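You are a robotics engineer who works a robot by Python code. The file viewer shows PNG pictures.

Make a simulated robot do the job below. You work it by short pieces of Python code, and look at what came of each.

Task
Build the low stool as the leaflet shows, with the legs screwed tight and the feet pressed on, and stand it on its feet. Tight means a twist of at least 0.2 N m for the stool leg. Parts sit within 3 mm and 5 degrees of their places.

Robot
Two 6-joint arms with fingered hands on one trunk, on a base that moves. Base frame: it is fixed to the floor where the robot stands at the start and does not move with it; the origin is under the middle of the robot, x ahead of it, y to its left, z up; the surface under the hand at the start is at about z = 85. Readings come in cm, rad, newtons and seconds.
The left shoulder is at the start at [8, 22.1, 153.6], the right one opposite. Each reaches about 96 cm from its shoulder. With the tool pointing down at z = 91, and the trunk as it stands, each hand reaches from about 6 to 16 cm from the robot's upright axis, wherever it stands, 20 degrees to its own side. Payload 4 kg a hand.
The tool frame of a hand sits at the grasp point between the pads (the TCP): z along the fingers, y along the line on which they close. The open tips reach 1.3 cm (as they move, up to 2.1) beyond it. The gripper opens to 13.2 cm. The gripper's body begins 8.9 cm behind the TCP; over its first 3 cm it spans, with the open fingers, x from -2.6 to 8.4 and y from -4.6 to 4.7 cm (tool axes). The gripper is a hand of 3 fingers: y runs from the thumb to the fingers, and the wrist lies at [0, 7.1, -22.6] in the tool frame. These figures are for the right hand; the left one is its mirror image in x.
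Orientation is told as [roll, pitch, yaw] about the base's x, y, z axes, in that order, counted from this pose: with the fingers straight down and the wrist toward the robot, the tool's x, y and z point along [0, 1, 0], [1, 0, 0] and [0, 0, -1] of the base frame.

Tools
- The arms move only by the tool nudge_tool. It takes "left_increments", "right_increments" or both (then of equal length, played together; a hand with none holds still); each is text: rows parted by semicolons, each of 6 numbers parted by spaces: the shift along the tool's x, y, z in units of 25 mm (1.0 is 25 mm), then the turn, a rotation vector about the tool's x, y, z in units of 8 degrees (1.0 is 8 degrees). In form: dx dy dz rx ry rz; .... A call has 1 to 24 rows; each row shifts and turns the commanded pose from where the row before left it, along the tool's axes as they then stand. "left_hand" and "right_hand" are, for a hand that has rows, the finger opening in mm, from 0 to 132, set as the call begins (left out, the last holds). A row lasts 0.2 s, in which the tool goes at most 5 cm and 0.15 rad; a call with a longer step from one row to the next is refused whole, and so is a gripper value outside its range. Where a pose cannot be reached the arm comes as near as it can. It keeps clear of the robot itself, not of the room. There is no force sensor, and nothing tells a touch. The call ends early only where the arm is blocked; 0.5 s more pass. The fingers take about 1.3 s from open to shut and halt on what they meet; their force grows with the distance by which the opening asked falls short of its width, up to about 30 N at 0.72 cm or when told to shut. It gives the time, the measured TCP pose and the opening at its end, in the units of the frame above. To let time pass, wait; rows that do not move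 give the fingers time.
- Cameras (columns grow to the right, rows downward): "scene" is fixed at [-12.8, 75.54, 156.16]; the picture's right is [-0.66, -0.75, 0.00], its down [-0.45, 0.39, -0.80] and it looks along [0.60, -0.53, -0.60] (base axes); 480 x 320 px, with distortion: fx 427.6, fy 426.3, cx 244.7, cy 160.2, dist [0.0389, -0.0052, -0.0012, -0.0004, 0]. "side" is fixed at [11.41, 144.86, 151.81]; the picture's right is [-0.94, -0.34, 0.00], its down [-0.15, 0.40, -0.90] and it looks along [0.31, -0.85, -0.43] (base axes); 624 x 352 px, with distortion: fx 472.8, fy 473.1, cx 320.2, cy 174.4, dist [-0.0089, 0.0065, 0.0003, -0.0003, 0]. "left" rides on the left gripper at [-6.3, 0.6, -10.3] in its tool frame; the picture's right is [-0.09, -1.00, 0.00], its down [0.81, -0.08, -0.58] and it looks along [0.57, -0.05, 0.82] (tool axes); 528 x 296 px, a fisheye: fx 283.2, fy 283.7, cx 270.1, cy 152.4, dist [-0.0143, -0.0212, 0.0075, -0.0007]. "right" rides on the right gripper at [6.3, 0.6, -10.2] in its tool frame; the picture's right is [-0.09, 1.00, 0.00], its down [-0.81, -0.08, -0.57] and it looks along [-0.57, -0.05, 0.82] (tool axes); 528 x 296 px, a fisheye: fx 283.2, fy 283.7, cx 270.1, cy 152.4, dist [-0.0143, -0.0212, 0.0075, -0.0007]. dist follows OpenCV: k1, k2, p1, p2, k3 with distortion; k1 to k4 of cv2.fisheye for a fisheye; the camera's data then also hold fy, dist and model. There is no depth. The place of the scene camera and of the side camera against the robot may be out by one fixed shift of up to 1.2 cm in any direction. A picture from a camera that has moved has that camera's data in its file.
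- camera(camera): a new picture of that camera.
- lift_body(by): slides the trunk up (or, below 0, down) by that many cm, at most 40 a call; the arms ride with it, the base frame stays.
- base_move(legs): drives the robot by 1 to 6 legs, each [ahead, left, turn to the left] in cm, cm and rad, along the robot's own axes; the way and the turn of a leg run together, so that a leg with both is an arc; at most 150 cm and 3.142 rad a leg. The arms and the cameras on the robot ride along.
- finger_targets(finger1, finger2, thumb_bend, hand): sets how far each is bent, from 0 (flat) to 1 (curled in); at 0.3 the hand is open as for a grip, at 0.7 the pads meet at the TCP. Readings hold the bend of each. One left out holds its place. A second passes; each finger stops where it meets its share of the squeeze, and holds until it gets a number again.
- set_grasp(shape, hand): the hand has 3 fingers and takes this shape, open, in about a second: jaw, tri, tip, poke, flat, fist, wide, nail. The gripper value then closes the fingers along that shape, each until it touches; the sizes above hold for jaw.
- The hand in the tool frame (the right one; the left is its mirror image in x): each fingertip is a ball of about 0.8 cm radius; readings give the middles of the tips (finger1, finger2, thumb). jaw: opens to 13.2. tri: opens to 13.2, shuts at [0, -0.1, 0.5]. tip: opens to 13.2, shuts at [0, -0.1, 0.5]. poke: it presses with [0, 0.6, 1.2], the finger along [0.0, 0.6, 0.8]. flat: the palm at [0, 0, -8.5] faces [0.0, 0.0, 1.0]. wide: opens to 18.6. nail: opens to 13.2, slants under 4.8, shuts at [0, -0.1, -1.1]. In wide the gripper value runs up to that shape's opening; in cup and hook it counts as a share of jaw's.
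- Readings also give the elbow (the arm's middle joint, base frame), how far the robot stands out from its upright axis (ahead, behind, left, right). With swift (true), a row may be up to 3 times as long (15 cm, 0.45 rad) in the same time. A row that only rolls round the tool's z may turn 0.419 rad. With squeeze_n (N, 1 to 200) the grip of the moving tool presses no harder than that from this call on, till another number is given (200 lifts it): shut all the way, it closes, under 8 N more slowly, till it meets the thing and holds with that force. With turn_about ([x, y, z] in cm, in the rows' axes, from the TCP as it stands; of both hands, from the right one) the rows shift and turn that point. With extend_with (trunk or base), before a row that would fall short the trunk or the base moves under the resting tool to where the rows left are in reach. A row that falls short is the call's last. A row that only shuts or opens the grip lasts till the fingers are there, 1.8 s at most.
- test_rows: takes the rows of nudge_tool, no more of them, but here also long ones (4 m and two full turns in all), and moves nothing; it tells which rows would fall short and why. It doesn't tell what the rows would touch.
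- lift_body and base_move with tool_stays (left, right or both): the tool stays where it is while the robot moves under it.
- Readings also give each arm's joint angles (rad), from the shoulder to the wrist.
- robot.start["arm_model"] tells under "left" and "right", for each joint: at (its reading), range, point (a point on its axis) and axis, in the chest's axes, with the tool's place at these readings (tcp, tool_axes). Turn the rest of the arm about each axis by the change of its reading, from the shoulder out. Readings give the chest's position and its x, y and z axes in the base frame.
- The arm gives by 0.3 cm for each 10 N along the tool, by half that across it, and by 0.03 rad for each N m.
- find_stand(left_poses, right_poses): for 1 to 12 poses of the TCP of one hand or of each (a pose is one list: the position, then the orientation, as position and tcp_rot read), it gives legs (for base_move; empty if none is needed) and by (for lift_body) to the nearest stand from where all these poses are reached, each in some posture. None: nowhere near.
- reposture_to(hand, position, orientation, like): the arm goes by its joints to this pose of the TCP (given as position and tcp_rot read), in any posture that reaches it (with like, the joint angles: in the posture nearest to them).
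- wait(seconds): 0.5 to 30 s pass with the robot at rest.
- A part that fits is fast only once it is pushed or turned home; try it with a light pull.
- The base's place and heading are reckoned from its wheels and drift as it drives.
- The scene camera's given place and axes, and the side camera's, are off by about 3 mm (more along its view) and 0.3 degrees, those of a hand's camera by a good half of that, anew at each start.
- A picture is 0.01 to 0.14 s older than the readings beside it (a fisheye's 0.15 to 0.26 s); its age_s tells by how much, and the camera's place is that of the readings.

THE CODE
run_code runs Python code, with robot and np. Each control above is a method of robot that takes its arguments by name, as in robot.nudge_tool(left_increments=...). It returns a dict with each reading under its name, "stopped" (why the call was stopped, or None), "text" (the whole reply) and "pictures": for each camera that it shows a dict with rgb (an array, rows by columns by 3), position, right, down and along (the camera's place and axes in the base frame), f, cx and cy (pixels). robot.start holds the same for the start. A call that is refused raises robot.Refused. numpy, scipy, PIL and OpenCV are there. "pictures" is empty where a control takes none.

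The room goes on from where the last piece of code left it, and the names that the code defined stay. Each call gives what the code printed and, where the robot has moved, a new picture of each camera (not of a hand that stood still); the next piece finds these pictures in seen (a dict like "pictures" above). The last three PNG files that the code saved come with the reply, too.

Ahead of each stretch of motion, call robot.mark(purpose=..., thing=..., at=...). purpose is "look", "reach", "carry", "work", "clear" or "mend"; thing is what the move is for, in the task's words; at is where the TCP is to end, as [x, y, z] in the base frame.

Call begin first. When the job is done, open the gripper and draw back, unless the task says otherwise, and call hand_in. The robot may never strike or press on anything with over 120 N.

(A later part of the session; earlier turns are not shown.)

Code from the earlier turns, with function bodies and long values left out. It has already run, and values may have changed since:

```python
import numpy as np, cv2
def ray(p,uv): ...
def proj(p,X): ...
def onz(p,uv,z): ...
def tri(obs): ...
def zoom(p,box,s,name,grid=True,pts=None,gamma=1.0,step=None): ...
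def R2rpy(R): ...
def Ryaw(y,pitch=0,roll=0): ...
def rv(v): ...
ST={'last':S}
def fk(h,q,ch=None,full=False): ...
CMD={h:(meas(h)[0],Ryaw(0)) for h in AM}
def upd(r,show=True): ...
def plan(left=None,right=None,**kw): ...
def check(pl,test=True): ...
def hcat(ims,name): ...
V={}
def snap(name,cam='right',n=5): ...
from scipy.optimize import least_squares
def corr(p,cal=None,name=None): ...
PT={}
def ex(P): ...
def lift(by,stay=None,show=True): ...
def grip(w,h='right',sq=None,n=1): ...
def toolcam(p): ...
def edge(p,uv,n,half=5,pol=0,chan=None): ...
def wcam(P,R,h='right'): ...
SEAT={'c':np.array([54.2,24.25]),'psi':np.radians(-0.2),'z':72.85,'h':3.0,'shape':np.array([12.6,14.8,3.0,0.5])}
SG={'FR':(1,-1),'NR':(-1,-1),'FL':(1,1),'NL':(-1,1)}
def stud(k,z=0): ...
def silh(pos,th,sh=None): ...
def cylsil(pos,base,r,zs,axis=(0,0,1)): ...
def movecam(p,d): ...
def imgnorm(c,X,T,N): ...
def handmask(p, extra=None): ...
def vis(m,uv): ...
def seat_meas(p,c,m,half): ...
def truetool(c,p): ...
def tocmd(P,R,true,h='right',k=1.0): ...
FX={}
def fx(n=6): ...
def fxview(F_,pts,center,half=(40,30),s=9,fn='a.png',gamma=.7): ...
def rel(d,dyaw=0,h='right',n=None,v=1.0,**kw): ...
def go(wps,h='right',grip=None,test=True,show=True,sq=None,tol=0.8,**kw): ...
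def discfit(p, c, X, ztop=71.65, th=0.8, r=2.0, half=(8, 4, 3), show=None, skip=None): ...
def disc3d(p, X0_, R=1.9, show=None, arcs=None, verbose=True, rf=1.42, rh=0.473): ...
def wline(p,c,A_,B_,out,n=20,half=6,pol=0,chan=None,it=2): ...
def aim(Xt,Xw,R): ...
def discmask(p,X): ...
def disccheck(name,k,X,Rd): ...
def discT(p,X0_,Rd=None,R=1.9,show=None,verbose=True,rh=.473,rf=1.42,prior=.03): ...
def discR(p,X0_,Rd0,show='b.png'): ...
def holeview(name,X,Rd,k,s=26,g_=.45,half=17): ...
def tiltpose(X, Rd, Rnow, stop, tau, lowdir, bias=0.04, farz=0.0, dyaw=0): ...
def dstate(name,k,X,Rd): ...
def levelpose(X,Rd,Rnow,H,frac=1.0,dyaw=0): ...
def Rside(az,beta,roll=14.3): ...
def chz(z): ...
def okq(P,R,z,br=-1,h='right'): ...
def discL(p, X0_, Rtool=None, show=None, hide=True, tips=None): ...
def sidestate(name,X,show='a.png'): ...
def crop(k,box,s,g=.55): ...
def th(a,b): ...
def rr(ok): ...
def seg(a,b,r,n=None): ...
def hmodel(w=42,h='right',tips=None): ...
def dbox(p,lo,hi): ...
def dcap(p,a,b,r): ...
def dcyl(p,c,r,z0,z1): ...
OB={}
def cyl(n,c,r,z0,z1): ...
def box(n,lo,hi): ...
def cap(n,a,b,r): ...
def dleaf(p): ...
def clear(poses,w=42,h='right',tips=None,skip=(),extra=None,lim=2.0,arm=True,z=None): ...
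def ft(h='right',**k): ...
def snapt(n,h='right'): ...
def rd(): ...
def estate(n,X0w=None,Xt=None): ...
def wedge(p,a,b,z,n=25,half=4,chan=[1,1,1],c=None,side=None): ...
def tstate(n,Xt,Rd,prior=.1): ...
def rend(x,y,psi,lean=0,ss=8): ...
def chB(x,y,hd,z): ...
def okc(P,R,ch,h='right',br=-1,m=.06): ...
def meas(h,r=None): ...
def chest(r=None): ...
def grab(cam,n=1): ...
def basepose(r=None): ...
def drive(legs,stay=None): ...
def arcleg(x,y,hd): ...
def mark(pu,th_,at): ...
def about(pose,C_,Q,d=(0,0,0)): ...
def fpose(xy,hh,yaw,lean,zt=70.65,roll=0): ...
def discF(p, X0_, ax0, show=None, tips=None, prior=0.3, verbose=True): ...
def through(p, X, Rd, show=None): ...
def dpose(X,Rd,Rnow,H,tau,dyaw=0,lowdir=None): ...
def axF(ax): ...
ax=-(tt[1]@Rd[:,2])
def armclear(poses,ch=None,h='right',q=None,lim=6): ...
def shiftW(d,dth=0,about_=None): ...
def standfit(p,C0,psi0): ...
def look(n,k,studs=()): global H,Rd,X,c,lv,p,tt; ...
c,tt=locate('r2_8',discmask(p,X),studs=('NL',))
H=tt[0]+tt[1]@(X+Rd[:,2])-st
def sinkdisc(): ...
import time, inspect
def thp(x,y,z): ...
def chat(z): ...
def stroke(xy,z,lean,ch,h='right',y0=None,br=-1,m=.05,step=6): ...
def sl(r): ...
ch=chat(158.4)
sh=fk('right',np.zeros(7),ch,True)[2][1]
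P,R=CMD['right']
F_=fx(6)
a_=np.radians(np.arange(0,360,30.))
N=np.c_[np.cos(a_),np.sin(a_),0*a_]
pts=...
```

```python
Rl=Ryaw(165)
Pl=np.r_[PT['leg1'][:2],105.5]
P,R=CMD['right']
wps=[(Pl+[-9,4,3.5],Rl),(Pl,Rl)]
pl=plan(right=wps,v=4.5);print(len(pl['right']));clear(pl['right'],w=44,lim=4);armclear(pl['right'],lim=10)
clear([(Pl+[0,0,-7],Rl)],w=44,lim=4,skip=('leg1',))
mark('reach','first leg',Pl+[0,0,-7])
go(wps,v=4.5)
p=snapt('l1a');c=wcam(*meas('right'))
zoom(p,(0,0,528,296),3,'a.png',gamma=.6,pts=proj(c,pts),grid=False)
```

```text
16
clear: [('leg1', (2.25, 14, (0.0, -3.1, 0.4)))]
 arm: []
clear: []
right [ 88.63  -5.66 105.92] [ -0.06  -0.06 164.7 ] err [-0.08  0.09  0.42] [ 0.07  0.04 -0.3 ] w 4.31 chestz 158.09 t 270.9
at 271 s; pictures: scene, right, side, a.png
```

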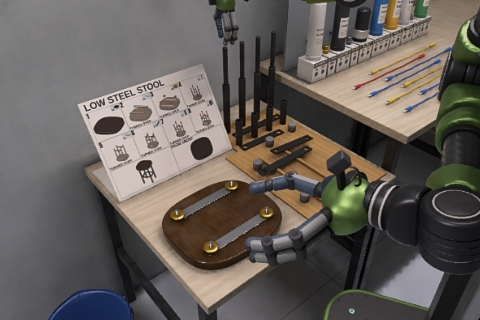

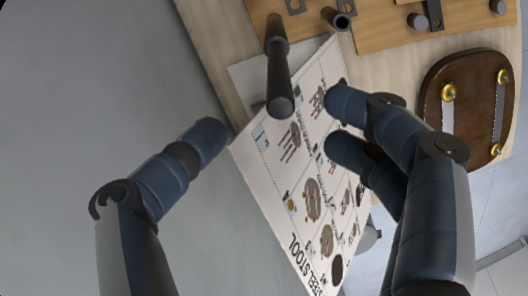

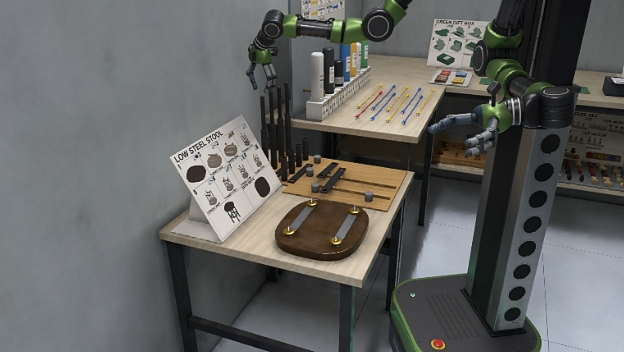

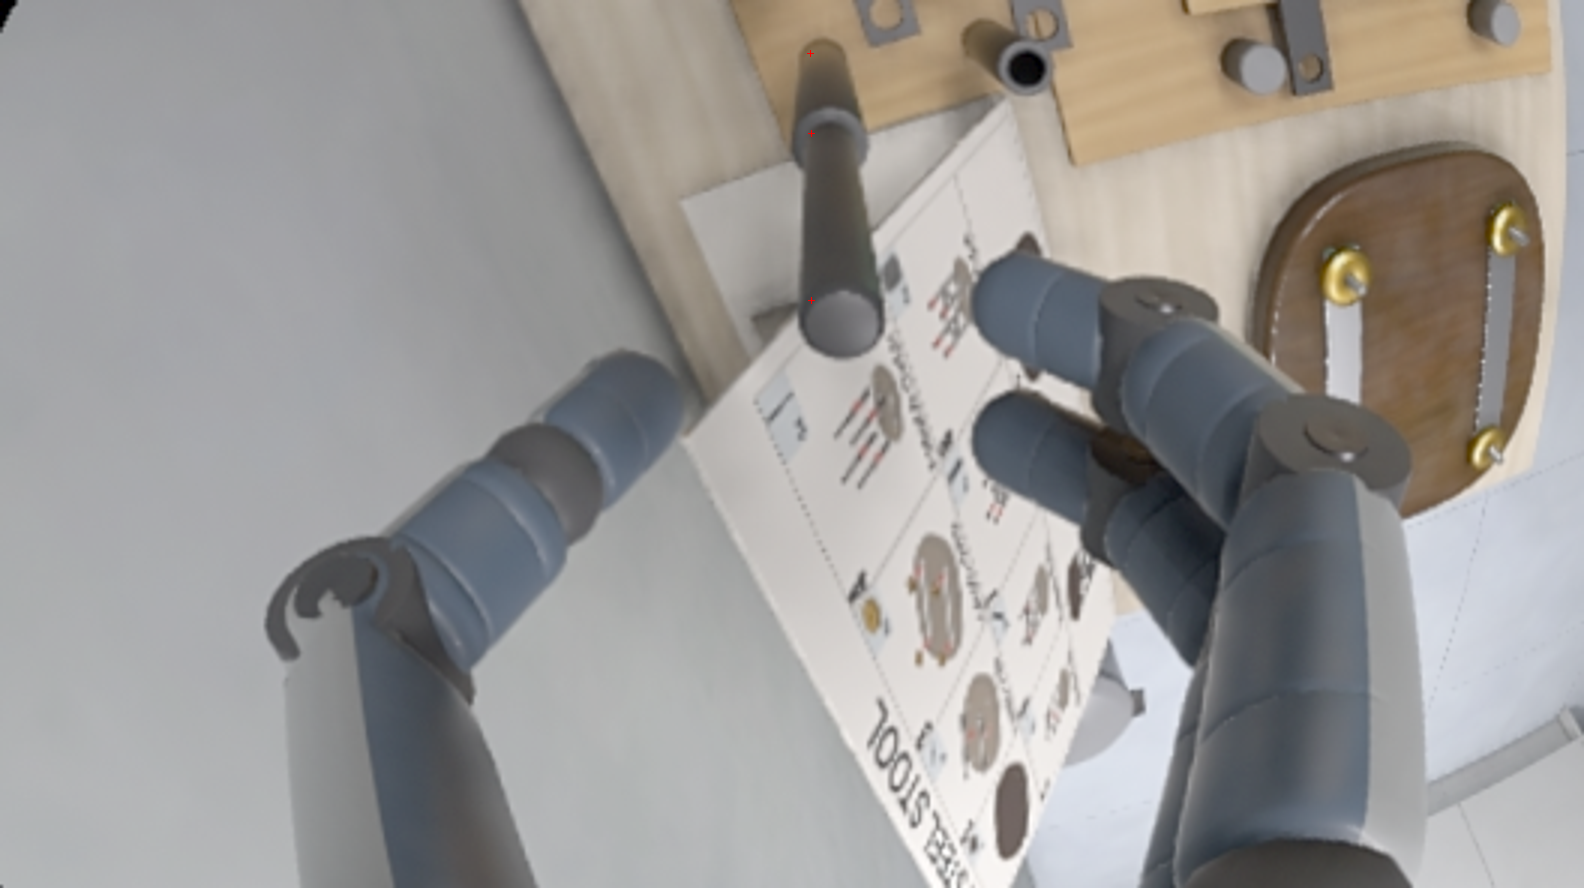

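```python
LG={'r1':1.2,'r2':.8,'Ls':12.96,'L':31.85}
def legpts(cpos,T,u,g=None,smin=.4):
    g=g or LG;X=[];TT=[];NN=[];kind=[]
    for r,ss,kd in ((g['r2'],np.arange(smin,g['Ls']-2.5,.45),0),(g['r1'],np.arange(g['Ls']+.8,g['L']-.5,1.2),1)):
        a,b,c_=cylsil(cpos,T,r,ss,u);X.append(a);TT.append(b);NN.append(c_);kind+=[kd]*len(a)
    d=cpos-T;d-=u*(d@u);d/=np.linalg.norm(d);s=np.cross(u,d)
    for r,z,ang,kd in ((g['r2'],0,np.arange(110,251,14.),2),(g['r2'],0,np.arange(-56,57,14.),3),(g['r1'],g['Ls'],np.arange(-56,57,14.),4),(g['r1'],g['L'],np.arange(-56,57,14.),5)):
        t=np.radians(ang);n=np.outer(np.cos(t),d)+np.outer(np.sin(t),s);X.append(T+u*z+r*n);TT.append(np.cross(u,n));NN.append(n);kind+=[kd]*len(t)
    return np.vstack(X),np.vstack(TT),np.vstack(NN),np.array(kind)
def legfit(p,T0,u0,c=None,su=.05,fitr=False,halfs=(12,6,3,2.5),show='a.png',mask=None,gmin=4,verbose=True,box=None,kinds=range(6)):
    c=c or toolcam(p);u0=np.array(u0,float);u0/=np.linalg.norm(u0);e1=np.cross(u0,[.1,1,0]);e1/=np.linalg.norm(e1);e2=np.cross(u0,e1);x=np.r_[T0,0,0,0,0,0,0]
    def un(x):
        u=u0+x[3]*e1+x[4]*e2;g=dict(LG);g['r1']+=x[5];g['r2']+=x[6]
        return x[:3],u/np.linalg.norm(u),g,x[7],x[8]
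    def mp(x):
        T,u,g,a,b=un(x);X,TT,NN,kd=legpts(c['position'],T,u,g);X=X+np.outer((kd==4)*a+(kd==5)*b,u);return X,TT,NN,kd
    pr=np.r_[su,su,[.1 if fitr else .002]*2,[.5 if fitr else .05]*2]
    for h in halfs:
        X,TT,NN,kd=mp(x);a,n=imgnorm(c,X,TT,NN);k=(a[:,0]>3)&(a[:,0]<p['f32'].shape[1]-4)&(a[:,1]>2)&(a[:,1]<p['f32'].shape[0]-3)&np.isin(kd,list(kinds))
        if mask is not None:k&=vis(mask,a)
        if h>6:k&=kd<3
        e=[edge(p,a[i],n[i],h if kd[i]!=1 else min(h,6),-1 if kd[i] in (3,4) else 0 if (kd[i]==2 or h<4) else 1) for i in range(len(a))];uv=np.array([z[0] for z in e]);gs=np.array([z[1] for z in e]);k&=gs>gmin
        s=least_squares(lambda x:np.r_[(((proj(c,mp(x)[0])-uv)*n).sum(1)/.3)[k],x[3:]/pr,(x[:3]-T0)/1.],x,loss='cauchy');x=s.x
    T,u,g,a_,b_=un(x);sd=np.sqrt(np.diag(np.linalg.inv(s.jac.T@s.jac)));res=((proj(c,mp(x)[0])-uv)*n).sum(1)
    if verbose:print('leg top',np.round(T,2),'axis',np.round(u,4),'sd',np.round(sd[:3],2),np.round(sd[3:5],4),'r %.3f %.3f dLs %.2f dL %.2f'%(g['r1'],g['r2'],a_,b_),'res',[(int((k&(kd==j)).sum()),round(float(np.median(res[k&(kd==j)])),2)) for j in range(6) if (k&(kd==j)).any()])
    if show:
        lo=np.maximum(uv[k].min(0)-25,0).astype(int);hi=(uv[k].max(0)+25).astype(int);b=box or (lo[0],lo[1],hi[0],min(hi[1],296));sc=min(9,900/(b[3]-b[1]))
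        hcat([zoom(p,b,sc,None,pts=uv[k],gamma=.6),zoom(p,b,sc,None,pts=proj(c,mp(x)[0]),gamma=.6,grid=False)],show)
    return T,u
P,R=meas('right');T0=R.T@(onz(c,(280,107.5),102.46)-P);print(T0)
T,u=legfit(p,T0,R.T@[0,0,-1.],su=.004,halfs=(5,3,2.5));print(P+R@T,R@u)
T,u=legfit(p,T,R.T@[0,0,-1.],su=.004,halfs=(3,2.5),fitr=True,show=None);print(P+R@T,R@u)
```

```text
[-0.45  0.38  3.46]
leg top [-0.32  0.32  3.39] axis [0. 0. 1.] sd [0.06 0.   0.13] [0. 0.] r 1.201 0.779 dLs -0.02 dL -0.00 res [(46, -0.05), (30, -0.1), (11, 0.01), (8, 1.83), (9, 0.19), (9, 0.03)]
[ 88.4   -5.26 102.53] [-0. -0. -1.]
leg top [-0.35  0.32  3.45] axis [0. 0. 1.] sd [0.17 0.01 0.35] [0. 0.] r 1.219 0.782 dLs -0.06 dL 0.01 res [(46, -0.05), (30, -0.0), (11, 0.0), (8, 1.84), (9, 0.11), (9, -0.01)]
[ 88.4   -5.24 102.47] [-0. -0. -1.]
at 271 s; pictures: a.png
```

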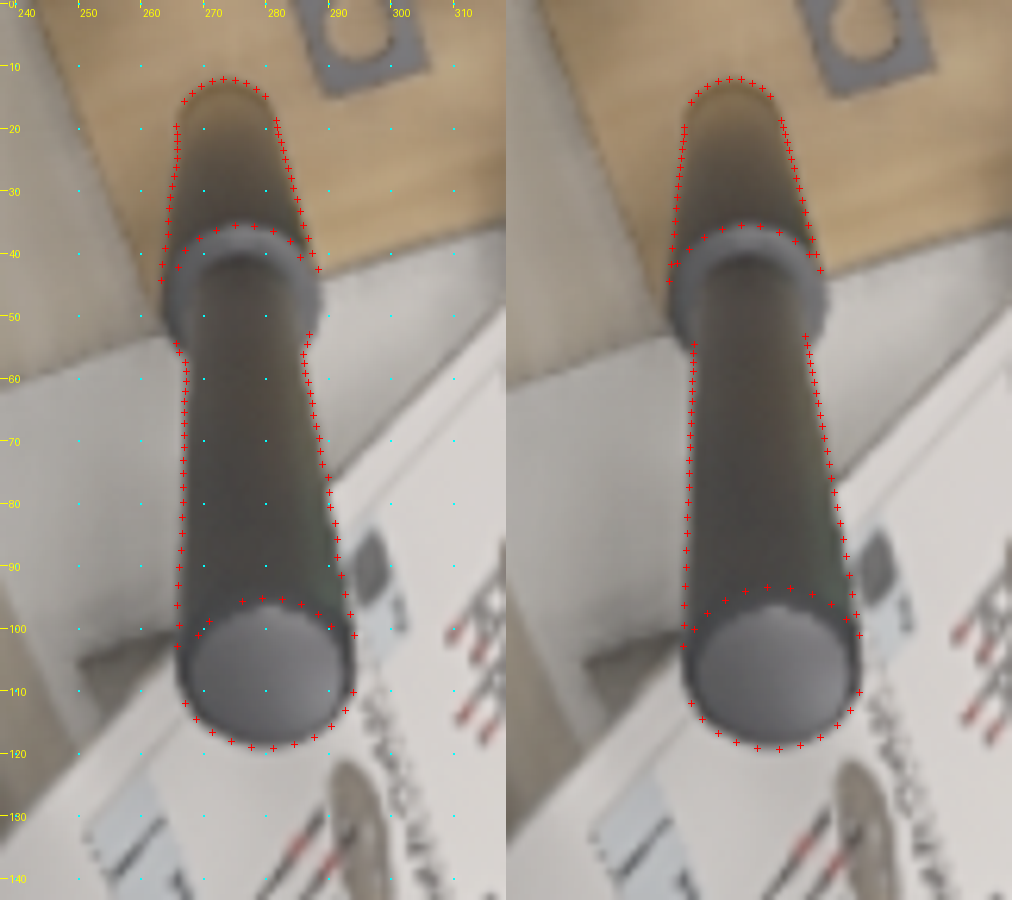

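```python
src=inspect.getsource(legpts).replace("((g['r2'],0,np.arange(110,251,14.),2),(g['r2'],0,","((g['r2'],.1,np.arange(110,251,14.),2),(g['r2']-.1,0,");exec(src);LG['r2']=.785
T,u=legfit(p,T,R.T@[0,0,-1.],su=.004,halfs=(3,2.5),show=None);Tw=P+R@T;print(Tw)
Pt=Tw-Rl@np.array([0,.2,-4.0])
Pc_,Rc_=tocmd(Pt,Rl,(P,R),k=.6)
go([(Pc_+[0,0,5],Rc_,1.),(Pc_,Rc_)],v=2,v0=.8,v1=.5)
p=snapt('l1b');P,R=meas('right')
T,u=legfit(p,R.T@(Tw-P),R.T@[0,0,-1.],su=.01,halfs=(8,4,3,2.5));print(P+R@T,R@u,'axis at pads',T+u*(0.45-T[2]))
```

```text
leg top [-0.37  0.32  3.37] axis [0. 0. 1.] sd [0.04 0.   0.08] [0. 0.] r 1.201 0.784 dLs 0.02 dL -0.01 res [(46, -0.04), (30, -0.12), (11, 0.06), (9, 0.77), (9, 0.01), (9, 0.09)]
[ 88.41  -5.22 102.55]
right [88.49 -5.25 98.72] [ -0.    -0.17 165.28] err [-0.16  0.07  0.43] [0.09 0.19 0.1 ] w 4.31 chestz 158.09 t 272.3
leg top [ 0.25  0.03 -3.82] axis [ 0. -0.  1.] sd [0.04 0.   0.05] [0. 0.] r 1.201 0.779 dLs 0.01 dL -0.01 res [(46, -0.01), (30, -0.05), (11, 0.47), (9, 1.19), (9, 0.01), (9, 0.05)]
[ 88.42  -5.49 102.54] [-0. -0. -1.] axis at pads [0.25 0.02 0.45]
at 272 s; pictures: scene, right, side, a.png
```

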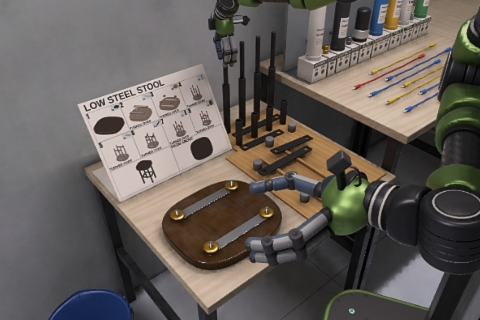

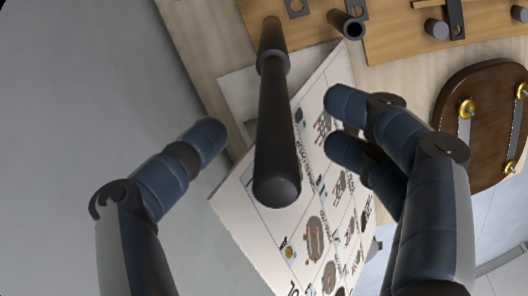

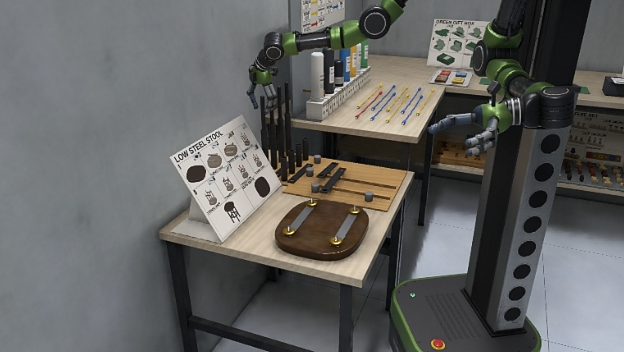

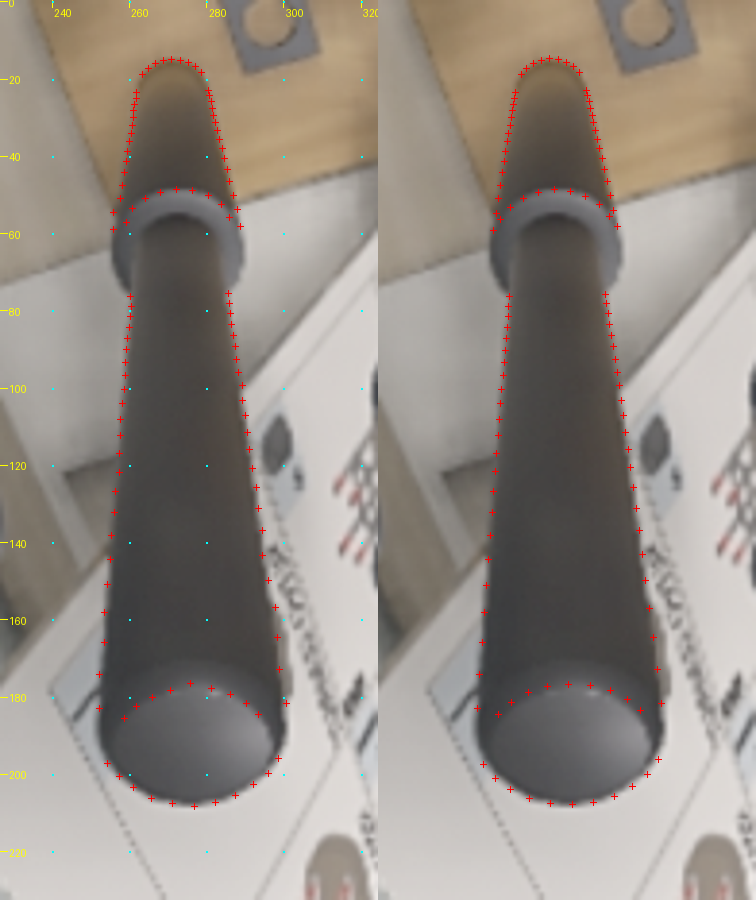

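```python
rel(R@np.array([.28,-.12,0]),v=.3)
p=snapt('l1c');P,R=meas('right')
T,u=legfit(p,T-[.25,-.1,0],u,su=.01,halfs=(8,4,3,2.5),show=None);A=T+u*(0.45-T[2]);print('axis at pads',A)
if abs(A[0]+.05)<.2 and abs(A[1]-.2)<.3:
    grip(0,sq=30)
    p=snapt('l1d');P,R=meas('right')
    T,u=legfit(p,T,u,su=.02,halfs=(8,4,3,2.5),show=None,mask=None);print('axis at pads',T+u*(0.45-T[2]),'world axis',R@u)
    zoom(p,(130,0,430,296),3.3,'a.png',gamma=.6)
```

```text
right [88.63 -5.46 98.69] [ -0.    -0.17 165.28] err [-0.07  0.17  0.4 ] [0.09 0.19 0.1 ] w 4.31 chestz 158.09 t 273.0
leg top [ 0.05  0.16 -3.94] axis [0. 0. 1.] sd [0.04 0.   0.04] [0. 0.] r 1.201 0.784 dLs 0.05 dL -0.01 res [(46, -0.06), (30, -0.08), (11, 0.74), (9, 1.13), (8, -0.07), (9, 0.07)]
axis at pads [0.07 0.16 0.45]
right [88.63 -5.45 98.7 ] [ -0.    -0.17 165.28] err [-0.07  0.18  0.41] [0.09 0.19 0.1 ] w 0.67 chestz 158.09 t 275.0
tips [[1.19, 1.34, 0.54], [-1.3, 1.05, 0.56], [-0.01, -1.28, 0.52]] bend [0.67, 0.68, 0.68]
leg top [-0.04  0.26 -3.95] axis [ 0. -0.  1.] sd [0.03 0.   0.03] [0. 0.] r 1.201 0.784 dLs 0.03 dL -0.01 res [(35, -0.06), (30, -0.06), (11, 0.43), (9, 1.22), (9, -0.03), (9, 0.06)]
axis at pads [-0.03  0.25  0.45] world axis [-0. -0. -1.]
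at 275 s; pictures: scene, right, side, a.png
```

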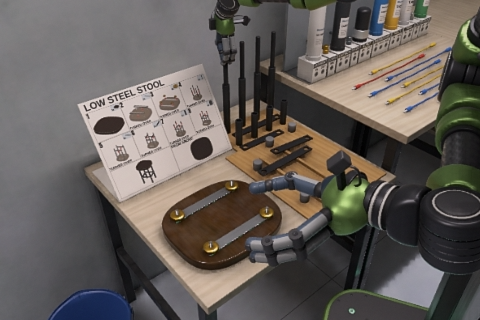

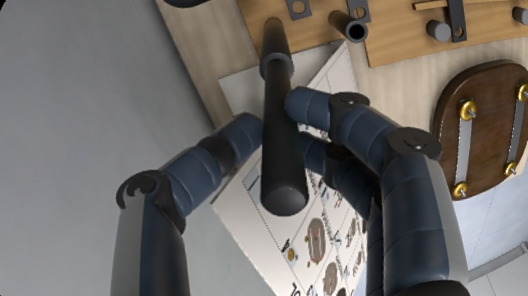

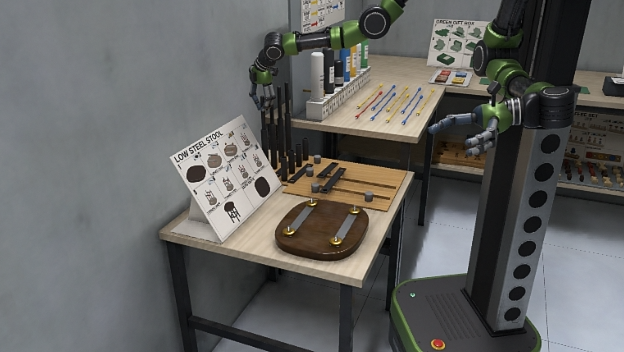

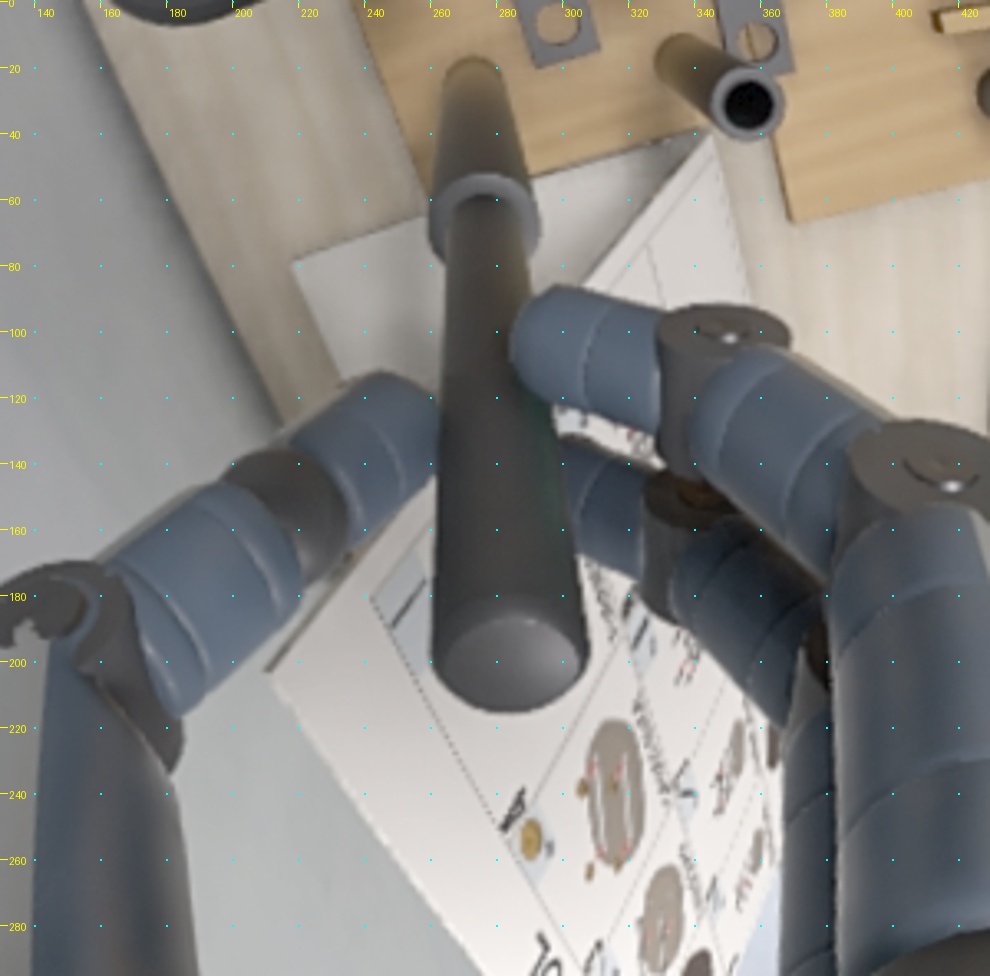

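```python
np.set_printoptions(precision=3,suppress=True)
OB.pop('leg1',None)
def legS(T,u): return [np.r_[T+u*s,.8 if s<12.5 else 1.2] for s in np.arange(0,31,1.)]+[np.r_[T+u*31.1,1.0]]
def legpose(T,u,B,yaw):
    R=Ryaw(yaw);a=R@u;v=np.cross(a,[0,0,-1.]);R=rv(v/max(np.linalg.norm(v),1e-9)*np.arcsin(np.linalg.norm(v)))@R
    return np.array(B)-R@(T+u*LG['L']),R
print(T,u)
P,R=CMD['right']
Pa,Ra=legpose(T,u,stud('FR',3)+[0,0,1.6],212);Pa=Pa-[0,0,.3]
wps=[(P+[0,0,13],R,3),(P+[-15,0,13],Ryaw(175)),(Pa+[1.5,-2,4],Ryaw(208),2),(Pa,Ra)]
pl=plan(right=wps,v=3.5);check(pl);clear(pl['right'][2:],w=7,extra=legS(T,u),lim=3);armclear(pl['right'],lim=10);print(len(pl['right']),Pa)
```

```text
[-0.044  0.258 -3.951] [ 0.004 -0.002  1.   ]
right n 17 min margin 0.13 maxstep 0.17 bad [] qend [-0.299  0.167  0.     1.683 -0.173 -1.176 -2.875]
every row is in reach
right fingertips at the last pose, as now bent (base frame): [[61.6, 12.8, 105.0], [60.5, 14.9, 104.9], [63.2, 15.2, 105.0]]
clear: [('stFR', (1.05, 14, (0.1, 0.2, 27.1))), ('discFR', (2.65, 14, (0.1, 0.2, 27.1))), ('sl1', (2.82, 4, (0.1, 0.2, 27.1)))]
 arm: []
17 [ 61.896  14.833 105.049]
at 275 s; pictures: scene, side
```

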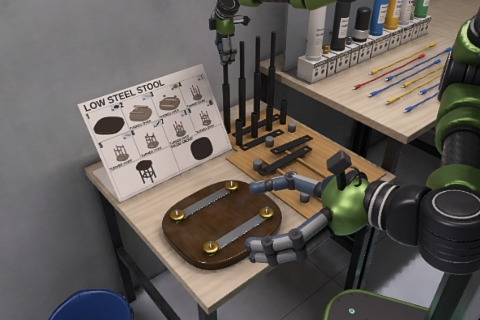

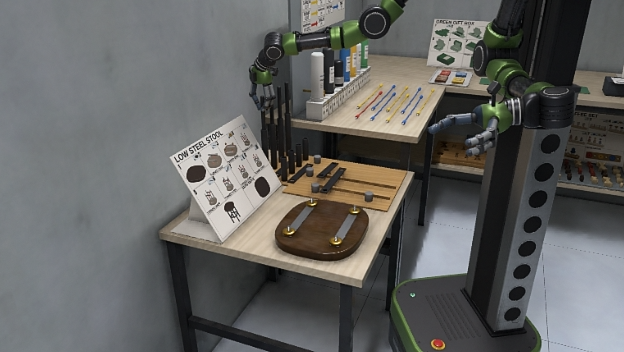

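```python
wps[-1]=(Pa+[0,0,.4],Ra)
mark('carry','first leg',Pa-[0,0,2])
go(wps,v=3.0,acc=.6,v0=.7,v1=.5)
p=snapt('l1e');P,R=meas('right')
T,u=legfit(p,T,u,su=.02,halfs=(8,4,3,2.5),show=None);B=P+R@(T+u*LG['L']);print('bottom',B,'axis',R@u,'B-stud',B-stud('FR',3))
zoom(p,(150,0,400,140),6,'a.png',gamma=.6)
F_=fx(6);fxview(F_,[B,stud('FR',3)],stud('FR',4),half=(20,22),s=17,fn='b.png',gamma=.6)
```

```text
right [ 61.812  14.899 106.08 ] [  -0.172   -0.172 -147.96 ] err [-0.085  0.067  0.631] [-0.083  0.046  0.04 ] w 0.7 chestz 158.17 t 279.8
leg top [-0.79  0.17 -3.37] axis [ 0.07  -0.011  0.998] sd [0.07 0.01 0.07] [0.003 0.001] r 1.200 0.785 dLs -0.00 dL 0.00 res [(24, 0.26), (21, -0.83), (3, -0.16), (2, -1.62), (2, -1.11), (9, 0.21)]
bottom [62.618 13.801 77.68 ] axis [ 0.043 -0.053 -0.998] B-stud [ 0.951 -0.923  1.83 ]
at 280 s; pictures: scene, right, side, a.png, b.png
```

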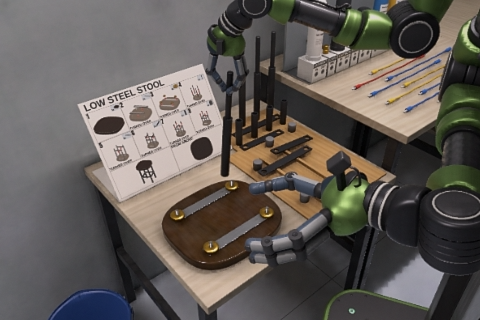

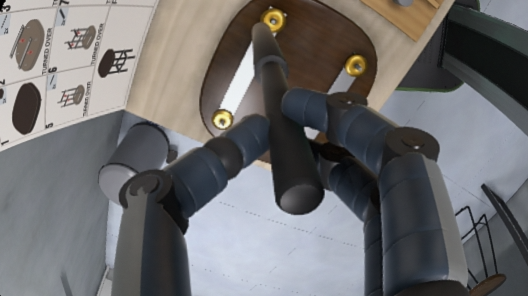

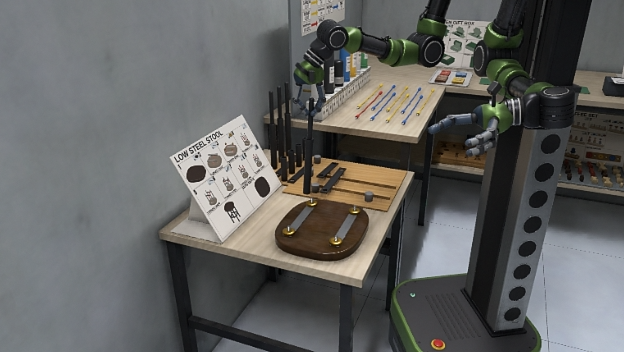

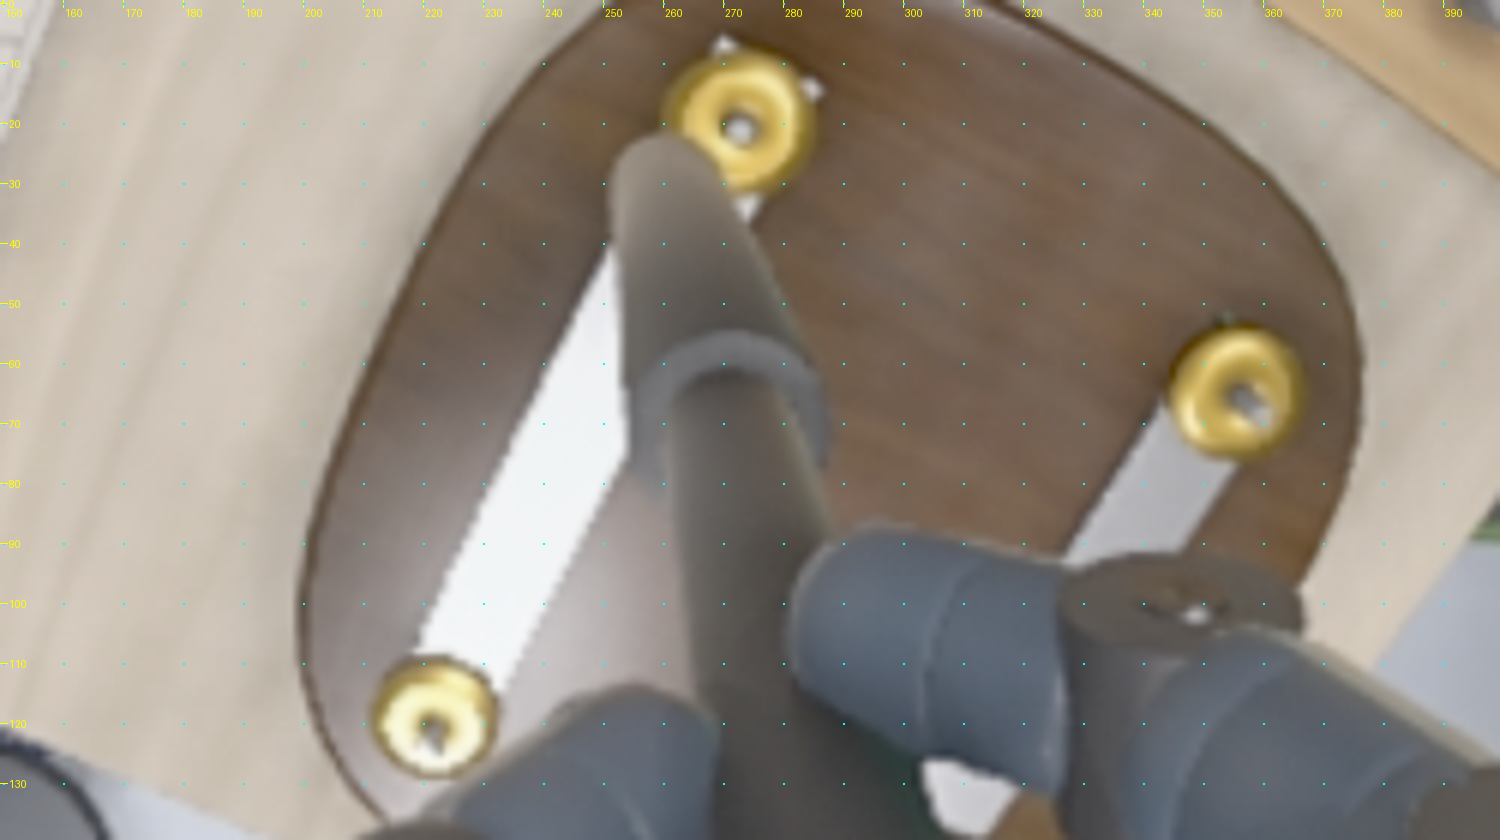

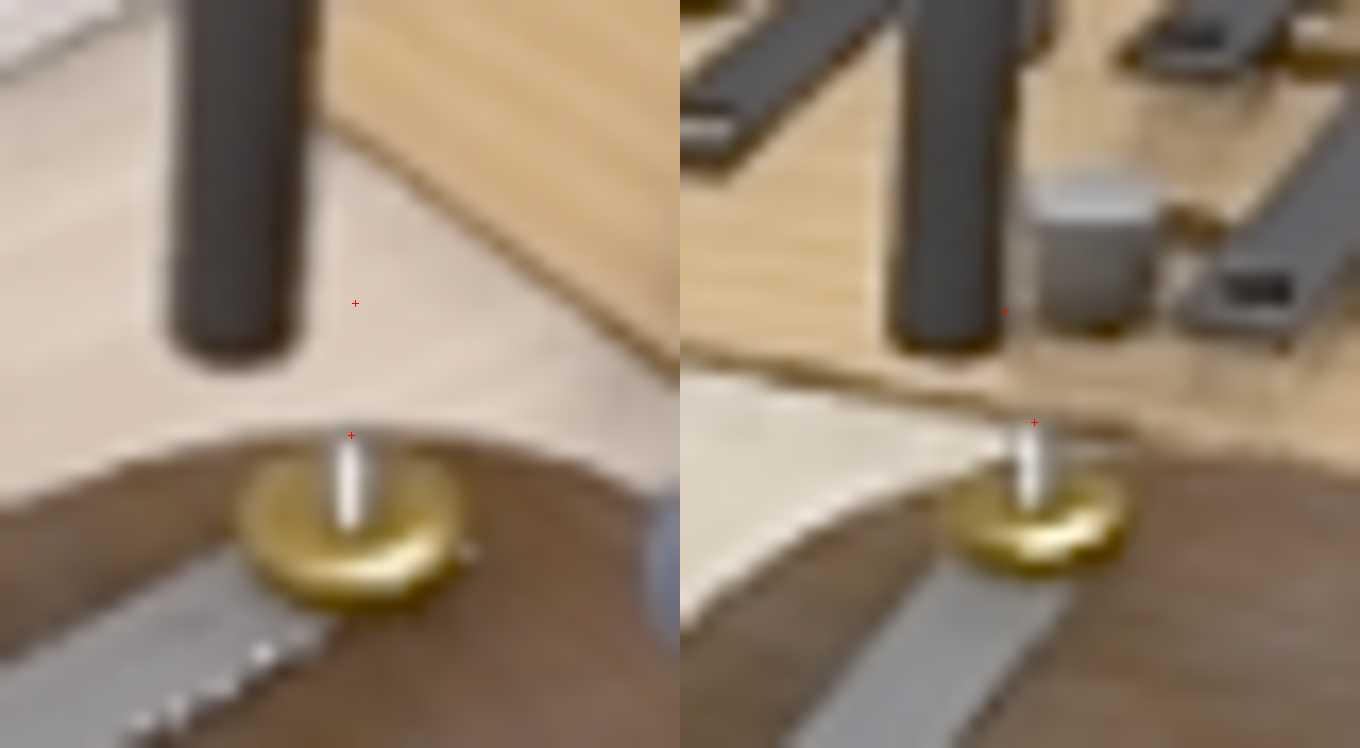

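```python
def fingmask(p,rad=24):
    m=np.zeros(p['f32'].shape[:2],np.uint8);c=toolcam(p)
    for t in p['tips']:
        t=np.array(t,float);sg=1 if t[1]>0 else -1
        a=proj(c,t);b=proj(c,t+[0,sg*2.0,-1.3])
        cv2.line(m,tuple(np.round(a).astype(int).tolist()),tuple(np.round(b).astype(int).tolist()),1,2*rad)
    return m
tc=toolcam(p)
Tg=ray(tc,(298,198));Tg=tc['position']+Tg*(-3.9-tc['position'][2])/Tg[2];Bg=ray(tc,(260,29));Bg=tc['position']+Bg*(27.9-tc['position'][2])/Bg[2];print(Tg,Bg)
T,u=legfit(p,Tg,(Bg-Tg),su=.05,halfs=(6,4,3,2.5),mask=fingmask(p));B=P+R@(T+u*LG['L']);print('bottom',B,'axis',R@u,'B-stud',B-stud('FR',3),p['tips'])
print(tri([(FX['scene'],proj(FX['scene'],stud('FR',3))+np.array([(235-351)/17,(335-435)/17])),(FX['side'],proj(FX['side'],stud('FR',3))+np.array([(945-1034)/17,(335-422)/17]))]))
upd(robot.wait(seconds=0.5),['right']);p=snapt('l1f')
T2,u2=legfit(p,T,u,su=.05,halfs=(6,4,3,2.5),mask=fingmask(p),show=None)
```

```text
[ 0.036  0.698 -3.9  ] [-0.335 -1.598 27.9  ]
leg top [ 0.13  0.76 -4.09] axis [-0.019 -0.072  0.997] sd [0.05 0.01 0.05] [0.002 0.001] r 1.200 0.750 dLs -0.00 dL -0.01 res [(17, -0.11), (30, -0.24), (11, 0.04), (9, 0.0), (9, 0.11), (9, 0.03)]
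bottom [62.737 16.138 78.405] axis [ 0.047  0.055 -0.997] B-stud [1.07  1.414 2.555] [[1.14, 1.08, 0.54], [-1.17, 0.76, 0.37], [-0.05, -0.87, 0.19]]
(array([62.865, 16.247, 78.237]), [array([-0.1, -0.3]), array([0.1, 0.2])])
right [ 61.792  14.859 106.08 ] [  -0.286   -0.057 -148.074] err [-0.104  0.027  0.631] [ 0.075  0.01  -0.074] w 0.67 chestz 158.17 t 280.3
leg top [ 0.13  0.68 -4.13] axis [-0.012 -0.06   0.998] sd [0.05 0.01 0.05] [0.002 0.001] r 1.200 0.744 dLs -0.01 dL -0.01 res [(18, -0.26), (30, -0.33), (11, 0.11), (9, 0.18), (9, 0.12), (9, 0.06)]
at 280 s; pictures: scene, side, a.png
```

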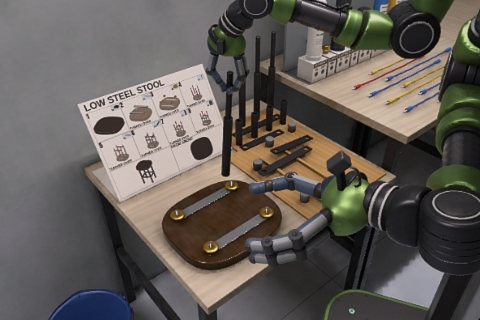

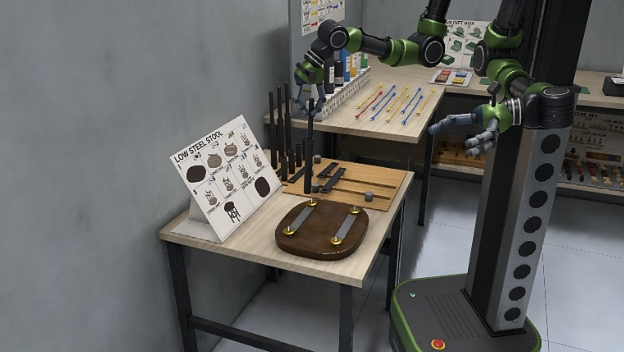

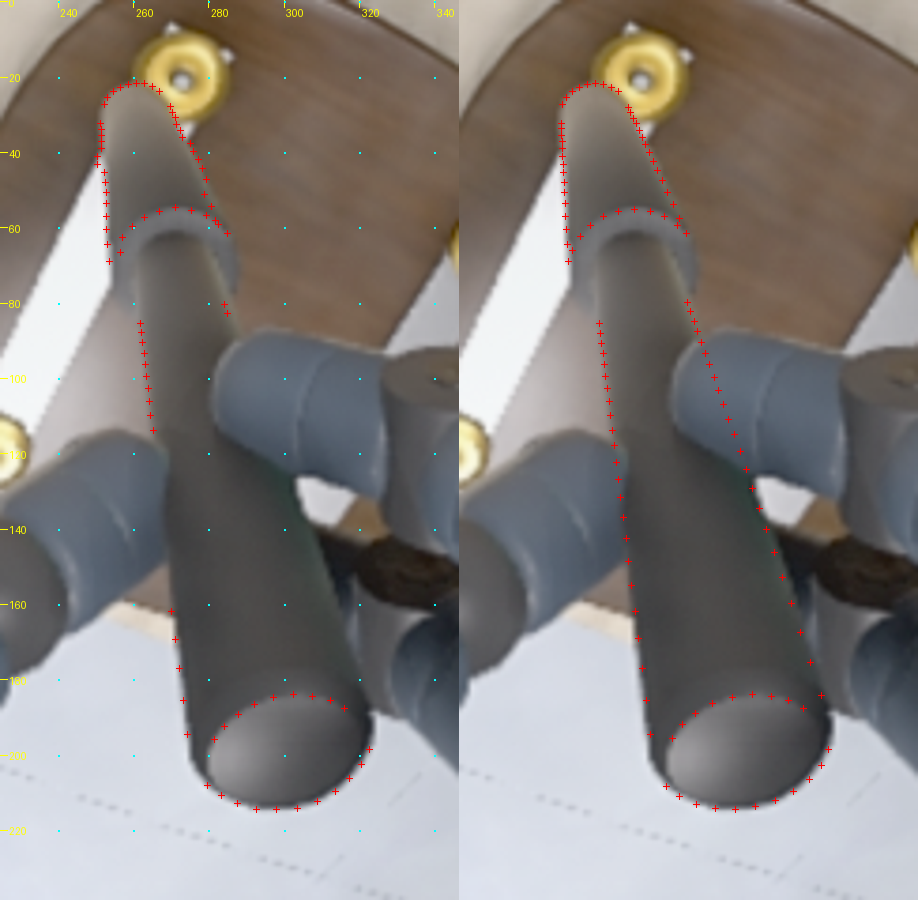

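```python
src='''
def rob(f): return np.sign(f)*np.sqrt(np.log1p(f**2))
def legfit(p,T0,u0,c=None,su=.05,fitr=False,halfs=(6,4,3,2.5),show=None,mask=None,gmin=4,verbose=True,box=None,kinds=range(6)):
    c=c or toolcam(p);u0=np.array(u0,float);u0/=np.linalg.norm(u0);e1=np.cross(u0,[.1,1,0]);e1/=np.linalg.norm(e1);e2=np.cross(u0,e1);x=np.r_[T0,0,0,0,0,0,0]
    def un(x):
        u=u0+x[3]*e1+x[4]*e2;g=dict(LG);g['r1']+=x[5];g['r2']+=x[6]
        return x[:3],u/np.linalg.norm(u),g,x[7],x[8]
    def mp(x):
        T,u,g,a,b=un(x);X,TT,NN,kd=legpts(c['position'],T,u,g);X=X+np.outer((kd==4)*a+(kd==5)*b,u);return X,TT,NN,kd
    pr=np.r_[su,su,[.1 if fitr else .004]*2,[.5 if fitr else .05]*2]
    for h in halfs:
        X,TT,NN,kd=mp(x);a,n=imgnorm(c,X,TT,NN);k=(a[:,0]>3)&(a[:,0]<p['f32'].shape[1]-4)&(a[:,1]>2)&(a[:,1]<p['f32'].shape[0]-3)&np.isin(kd,list(kinds))
        if mask is not None:k&=vis(mask,a)
        e=[edge(p,a[i],n[i],h,-1 if kd[i] in (3,4) else 0) for i in range(len(a))];uv=np.array([z[0] for z in e]);gs=np.array([z[1] for z in e]);k&=gs>gmin
        sg=np.array([.35,.35,.5,.8,.3,.3])[kd]*max(1,h/2.5)
        s=least_squares(lambda x:np.r_[rob((((proj(c,mp(x)[0])-uv)*n).sum(1)/sg)[k]),x[3:]/pr,(x[:3]-T0)/.5],x);x=s.x
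    T,u,g,a_,b_=un(x);sd=np.sqrt(np.diag(np.linalg.inv(s.jac.T@s.jac)));res=((proj(c,mp(x)[0])-uv)*n).sum(1)
    if verbose:print('leg top',np.round(T,2),'axis',np.round(u,4),'bottom',np.round(T+u*LG['L'],2),'sd',np.round(sd[:3],2),'r %.3f %.3f'%(g['r1'],g['r2']),'res',[(int((k&(kd==j)).sum()),round(float(np.median(res[k&(kd==j)])),2)) for j in range(6) if (k&(kd==j)).any()])
    if show:
        lo=np.maximum(uv[k].min(0)-25,0).astype(int);hi=(uv[k].max(0)+25).astype(int);b=box or (lo[0],lo[1],hi[0],min(hi[1],296));sc=min(9,900/(b[3]-b[1]))
        hcat([zoom(p,b,sc,None,pts=uv[k],gamma=.6),zoom(p,b,sc,None,pts=proj(c,mp(x)[0]),gamma=.6,grid=False)],show)
    return T,u
'''
exec(src)
for n in ('l1e','l1f'): T,u=legfit(V[n],T,u,mask=fingmask(V[n]))
for i in range(3):
    upd(robot.wait(seconds=0.5),False);p=snapt('l1g');print(ST['last']['clock'],p['tips'])
    T,u=legfit(p,T,u,mask=fingmask(p))
```

```text
leg top [ 0.03  0.76 -3.99] axis [-0.016 -0.071  0.997] bottom [-0.48 -1.51 27.78] sd [0.04 0.01 0.04] r 1.203 0.780 res [(16, 0.27), (30, -0.2), (11, 0.33), (9, 0.68), (9, -0.13), (9, 0.05)]
leg top [ 0.03  0.69 -4.02] axis [-0.009 -0.06   0.998] bottom [-0.25 -1.21 27.77] sd [0.04 0.01 0.04] r 1.202 0.781 res [(18, 0.1), (30, -0.41), (11, 0.51), (9, 1.14), (9, -0.14), (9, 0.11)]
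280.8 [[1.14, 1.08, 0.54], [-1.17, 0.76, 0.37], [-0.05, -0.87, 0.19]]
leg top [ 0.02  0.71 -4.  ] axis [-0.01  -0.064  0.998] bottom [-0.29 -1.31 27.78] sd [0.04 0.01 0.04] r 1.203 0.781 res [(18, 0.08), (30, -0.19), (11, 0.36), (9, 1.09), (9, -0.1), (9, 0.16)]
281.3 [[1.14, 1.08, 0.54], [-1.17, 0.76, 0.37], [-0.05, -0.87, 0.19]]
leg top [ 0.03  0.69 -4.02] axis [-0.01  -0.061  0.998] bottom [-0.28 -1.25 27.77] sd [0.04 0.01 0.04] r 1.203 0.781 res [(18, 0.1), (30, -0.36), (11, 0.59), (9, 1.14), (9, -0.14), (9, 0.07)]
281.8 [[1.14, 1.08, 0.54], [-1.17, 0.76, 0.37], [-0.05, -0.87, 0.19]]
leg top [ 0.04  0.7  -4.03] axis [-0.01  -0.062  0.998] bottom [-0.28 -1.27 27.76] sd [0.04 0.01 0.04] r 1.203 0.781 res [(18, 0.15), (30, -0.28), (11, 0.55), (9, 1.22), (9, -0.09), (9, 0.08)]
at 282 s; pictures: scene, side
```

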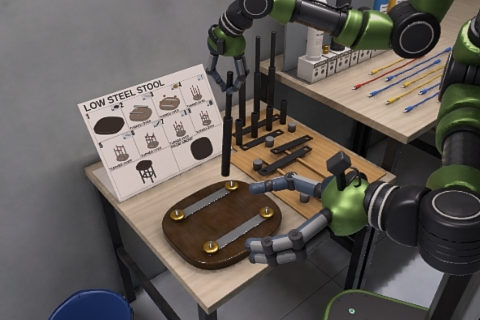

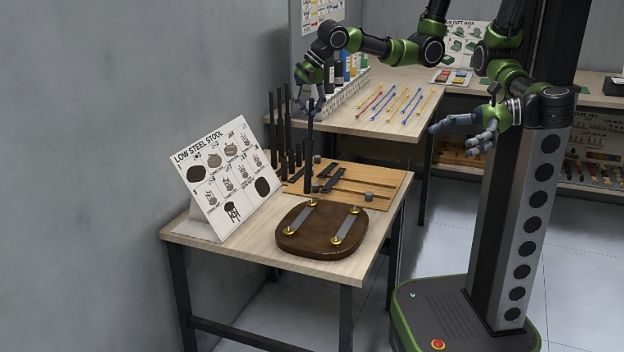

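```python
def legmask(p,T,u,pad=5):
    c=toolcam(p);m=handmask(p)|fingmask(p,26)
    X=legpts(c['position'],T,u)[0];uv=proj(c,X);hull=cv2.convexHull(np.round(uv).astype(np.int32));m2=np.zeros_like(m);cv2.fillPoly(m2,[hull],1)
    return m|cv2.dilate(m2,np.ones((2*pad+1,2*pad+1),np.uint8))
def seatloc(name,mask,discs=('FR','NR','FL','NL'),halfs=(8,4,3),d0=None,sp=(.5,.5,.3),sr=(.004,.004,.02),show=None,verbose=True):
    p=V[name];c0=corr(p);d=np.zeros(6) if d0 is None else np.array(d0,float);m=mask
    a_=np.radians(np.arange(0,360,10.));N=np.c_[np.cos(a_),np.sin(a_),0*a_];TT=np.cross([0,0,1],N)
    for half in halfs:
        c=movecam(c0,d);th,uv,n=seat_meas(p,c,m,half);SX=[];SU=[];SN=[]
        for k in discs:
            near=N@(c['position']-stud(k,1))>1.9;X=stud(k,0)+1.9*N+np.where(near,.4,1.16)[:,None]*[0,0,1];a,nn=imgnorm(c,X,TT,N)
            for i in np.where(vis(m,a))[0]:
                e,gs=edge(p,a[i],nn[i],min(half,4),-1,chan=[.5,.5,-1])
                if gs>4:SX.append(X[i]);SU.append(e);SN.append(nn[i])
        def f(d):
            c=movecam(c0,d);o=[((proj(c,silh(c['position'],th)[0])-uv)*n).sum(1)/.35] if len(th) else []
            if SX:o.append(((proj(c,np.array(SX))-SU)*SN).sum(1)/.9)
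            return np.concatenate(o)
        s=least_squares(lambda d:np.r_[rob(f(d)/max(1,half/3)),d[:3]/sp,d[3:]/sr],d);d=s.x
    c=movecam(c0,d);tt=truetool(c,p);p['loc']=c;p['true']=tt;p['d']=d;p['edges']=np.r_[np.reshape(uv,(-1,2)),np.reshape(SU,(-1,2))]
    if verbose:print('loc',name,'n',len(th),len(SX),'med %.2f'%(np.median(np.abs(f(d)[:len(th)]))*.35 if len(th) else -1),'d',np.round(d[:3],2),np.round(np.degrees(d[3:]),2),'tool',np.round(tt[0],2),np.round(np.degrees(R2rpy(tt[1])),1))
    return c,tt
def leglook(name,k,box=(190,0,390,130),discs=('FR','NR','FL','NL'),s=7,su=.05):
    global p,T,u,c,tt,H,ax
    p=snapt(name);T,u=legfit(p,T,u,mask=fingmask(p),su=su);c,tt=seatloc(name,legmask(p,T,u),discs=discs)
    B=tt[0]+tt[1]@(T+u*LG['L']);ax=tt[1]@u;H=B-stud(k,3);print('bottom-stud',np.round(H,2),'top-stud xy',np.round((tt[0]+tt[1]@T-stud(k))[:2],2),'tilt deg',np.round(np.degrees(ax[:2]),2))
    a_=np.radians(np.arange(0,360,20.));N=np.c_[np.cos(a_),np.sin(a_),0*a_]
    zoom(p,box,s,'a.png',pts=np.r_[p['edges'],proj(c,np.array([stud(j,3) for j in SG])),proj(toolcam(p),legpts(toolcam(p)['position'],T,u)[0])[-9:]],gamma=.6)
    return B
B=leglook('l1g','FR')
```

```text
leg top [ 0.04  0.7  -4.02] axis [-0.01  -0.062  0.998] bottom [-0.28 -1.27 27.76] sd [0.04 0.01 0.04] r 1.203 0.781 res [(18, 0.16), (30, -0.28), (11, 0.55), (9, 1.22), (9, -0.04), (9, 0.08)]
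loc l1g n 79 74 med 0.13 d [ 0.12  0.02 -0.23] [-0.02  0.15 -0.67] tool [ 61.95  14.99 105.94] [  -0.2   -0.2 -148.7]
bottom-stud [1.1  1.2  2.33] top-stud xy [-0.27 -0.14] tilt deg [2.46 2.42]
at 282 s; pictures: a.png
```

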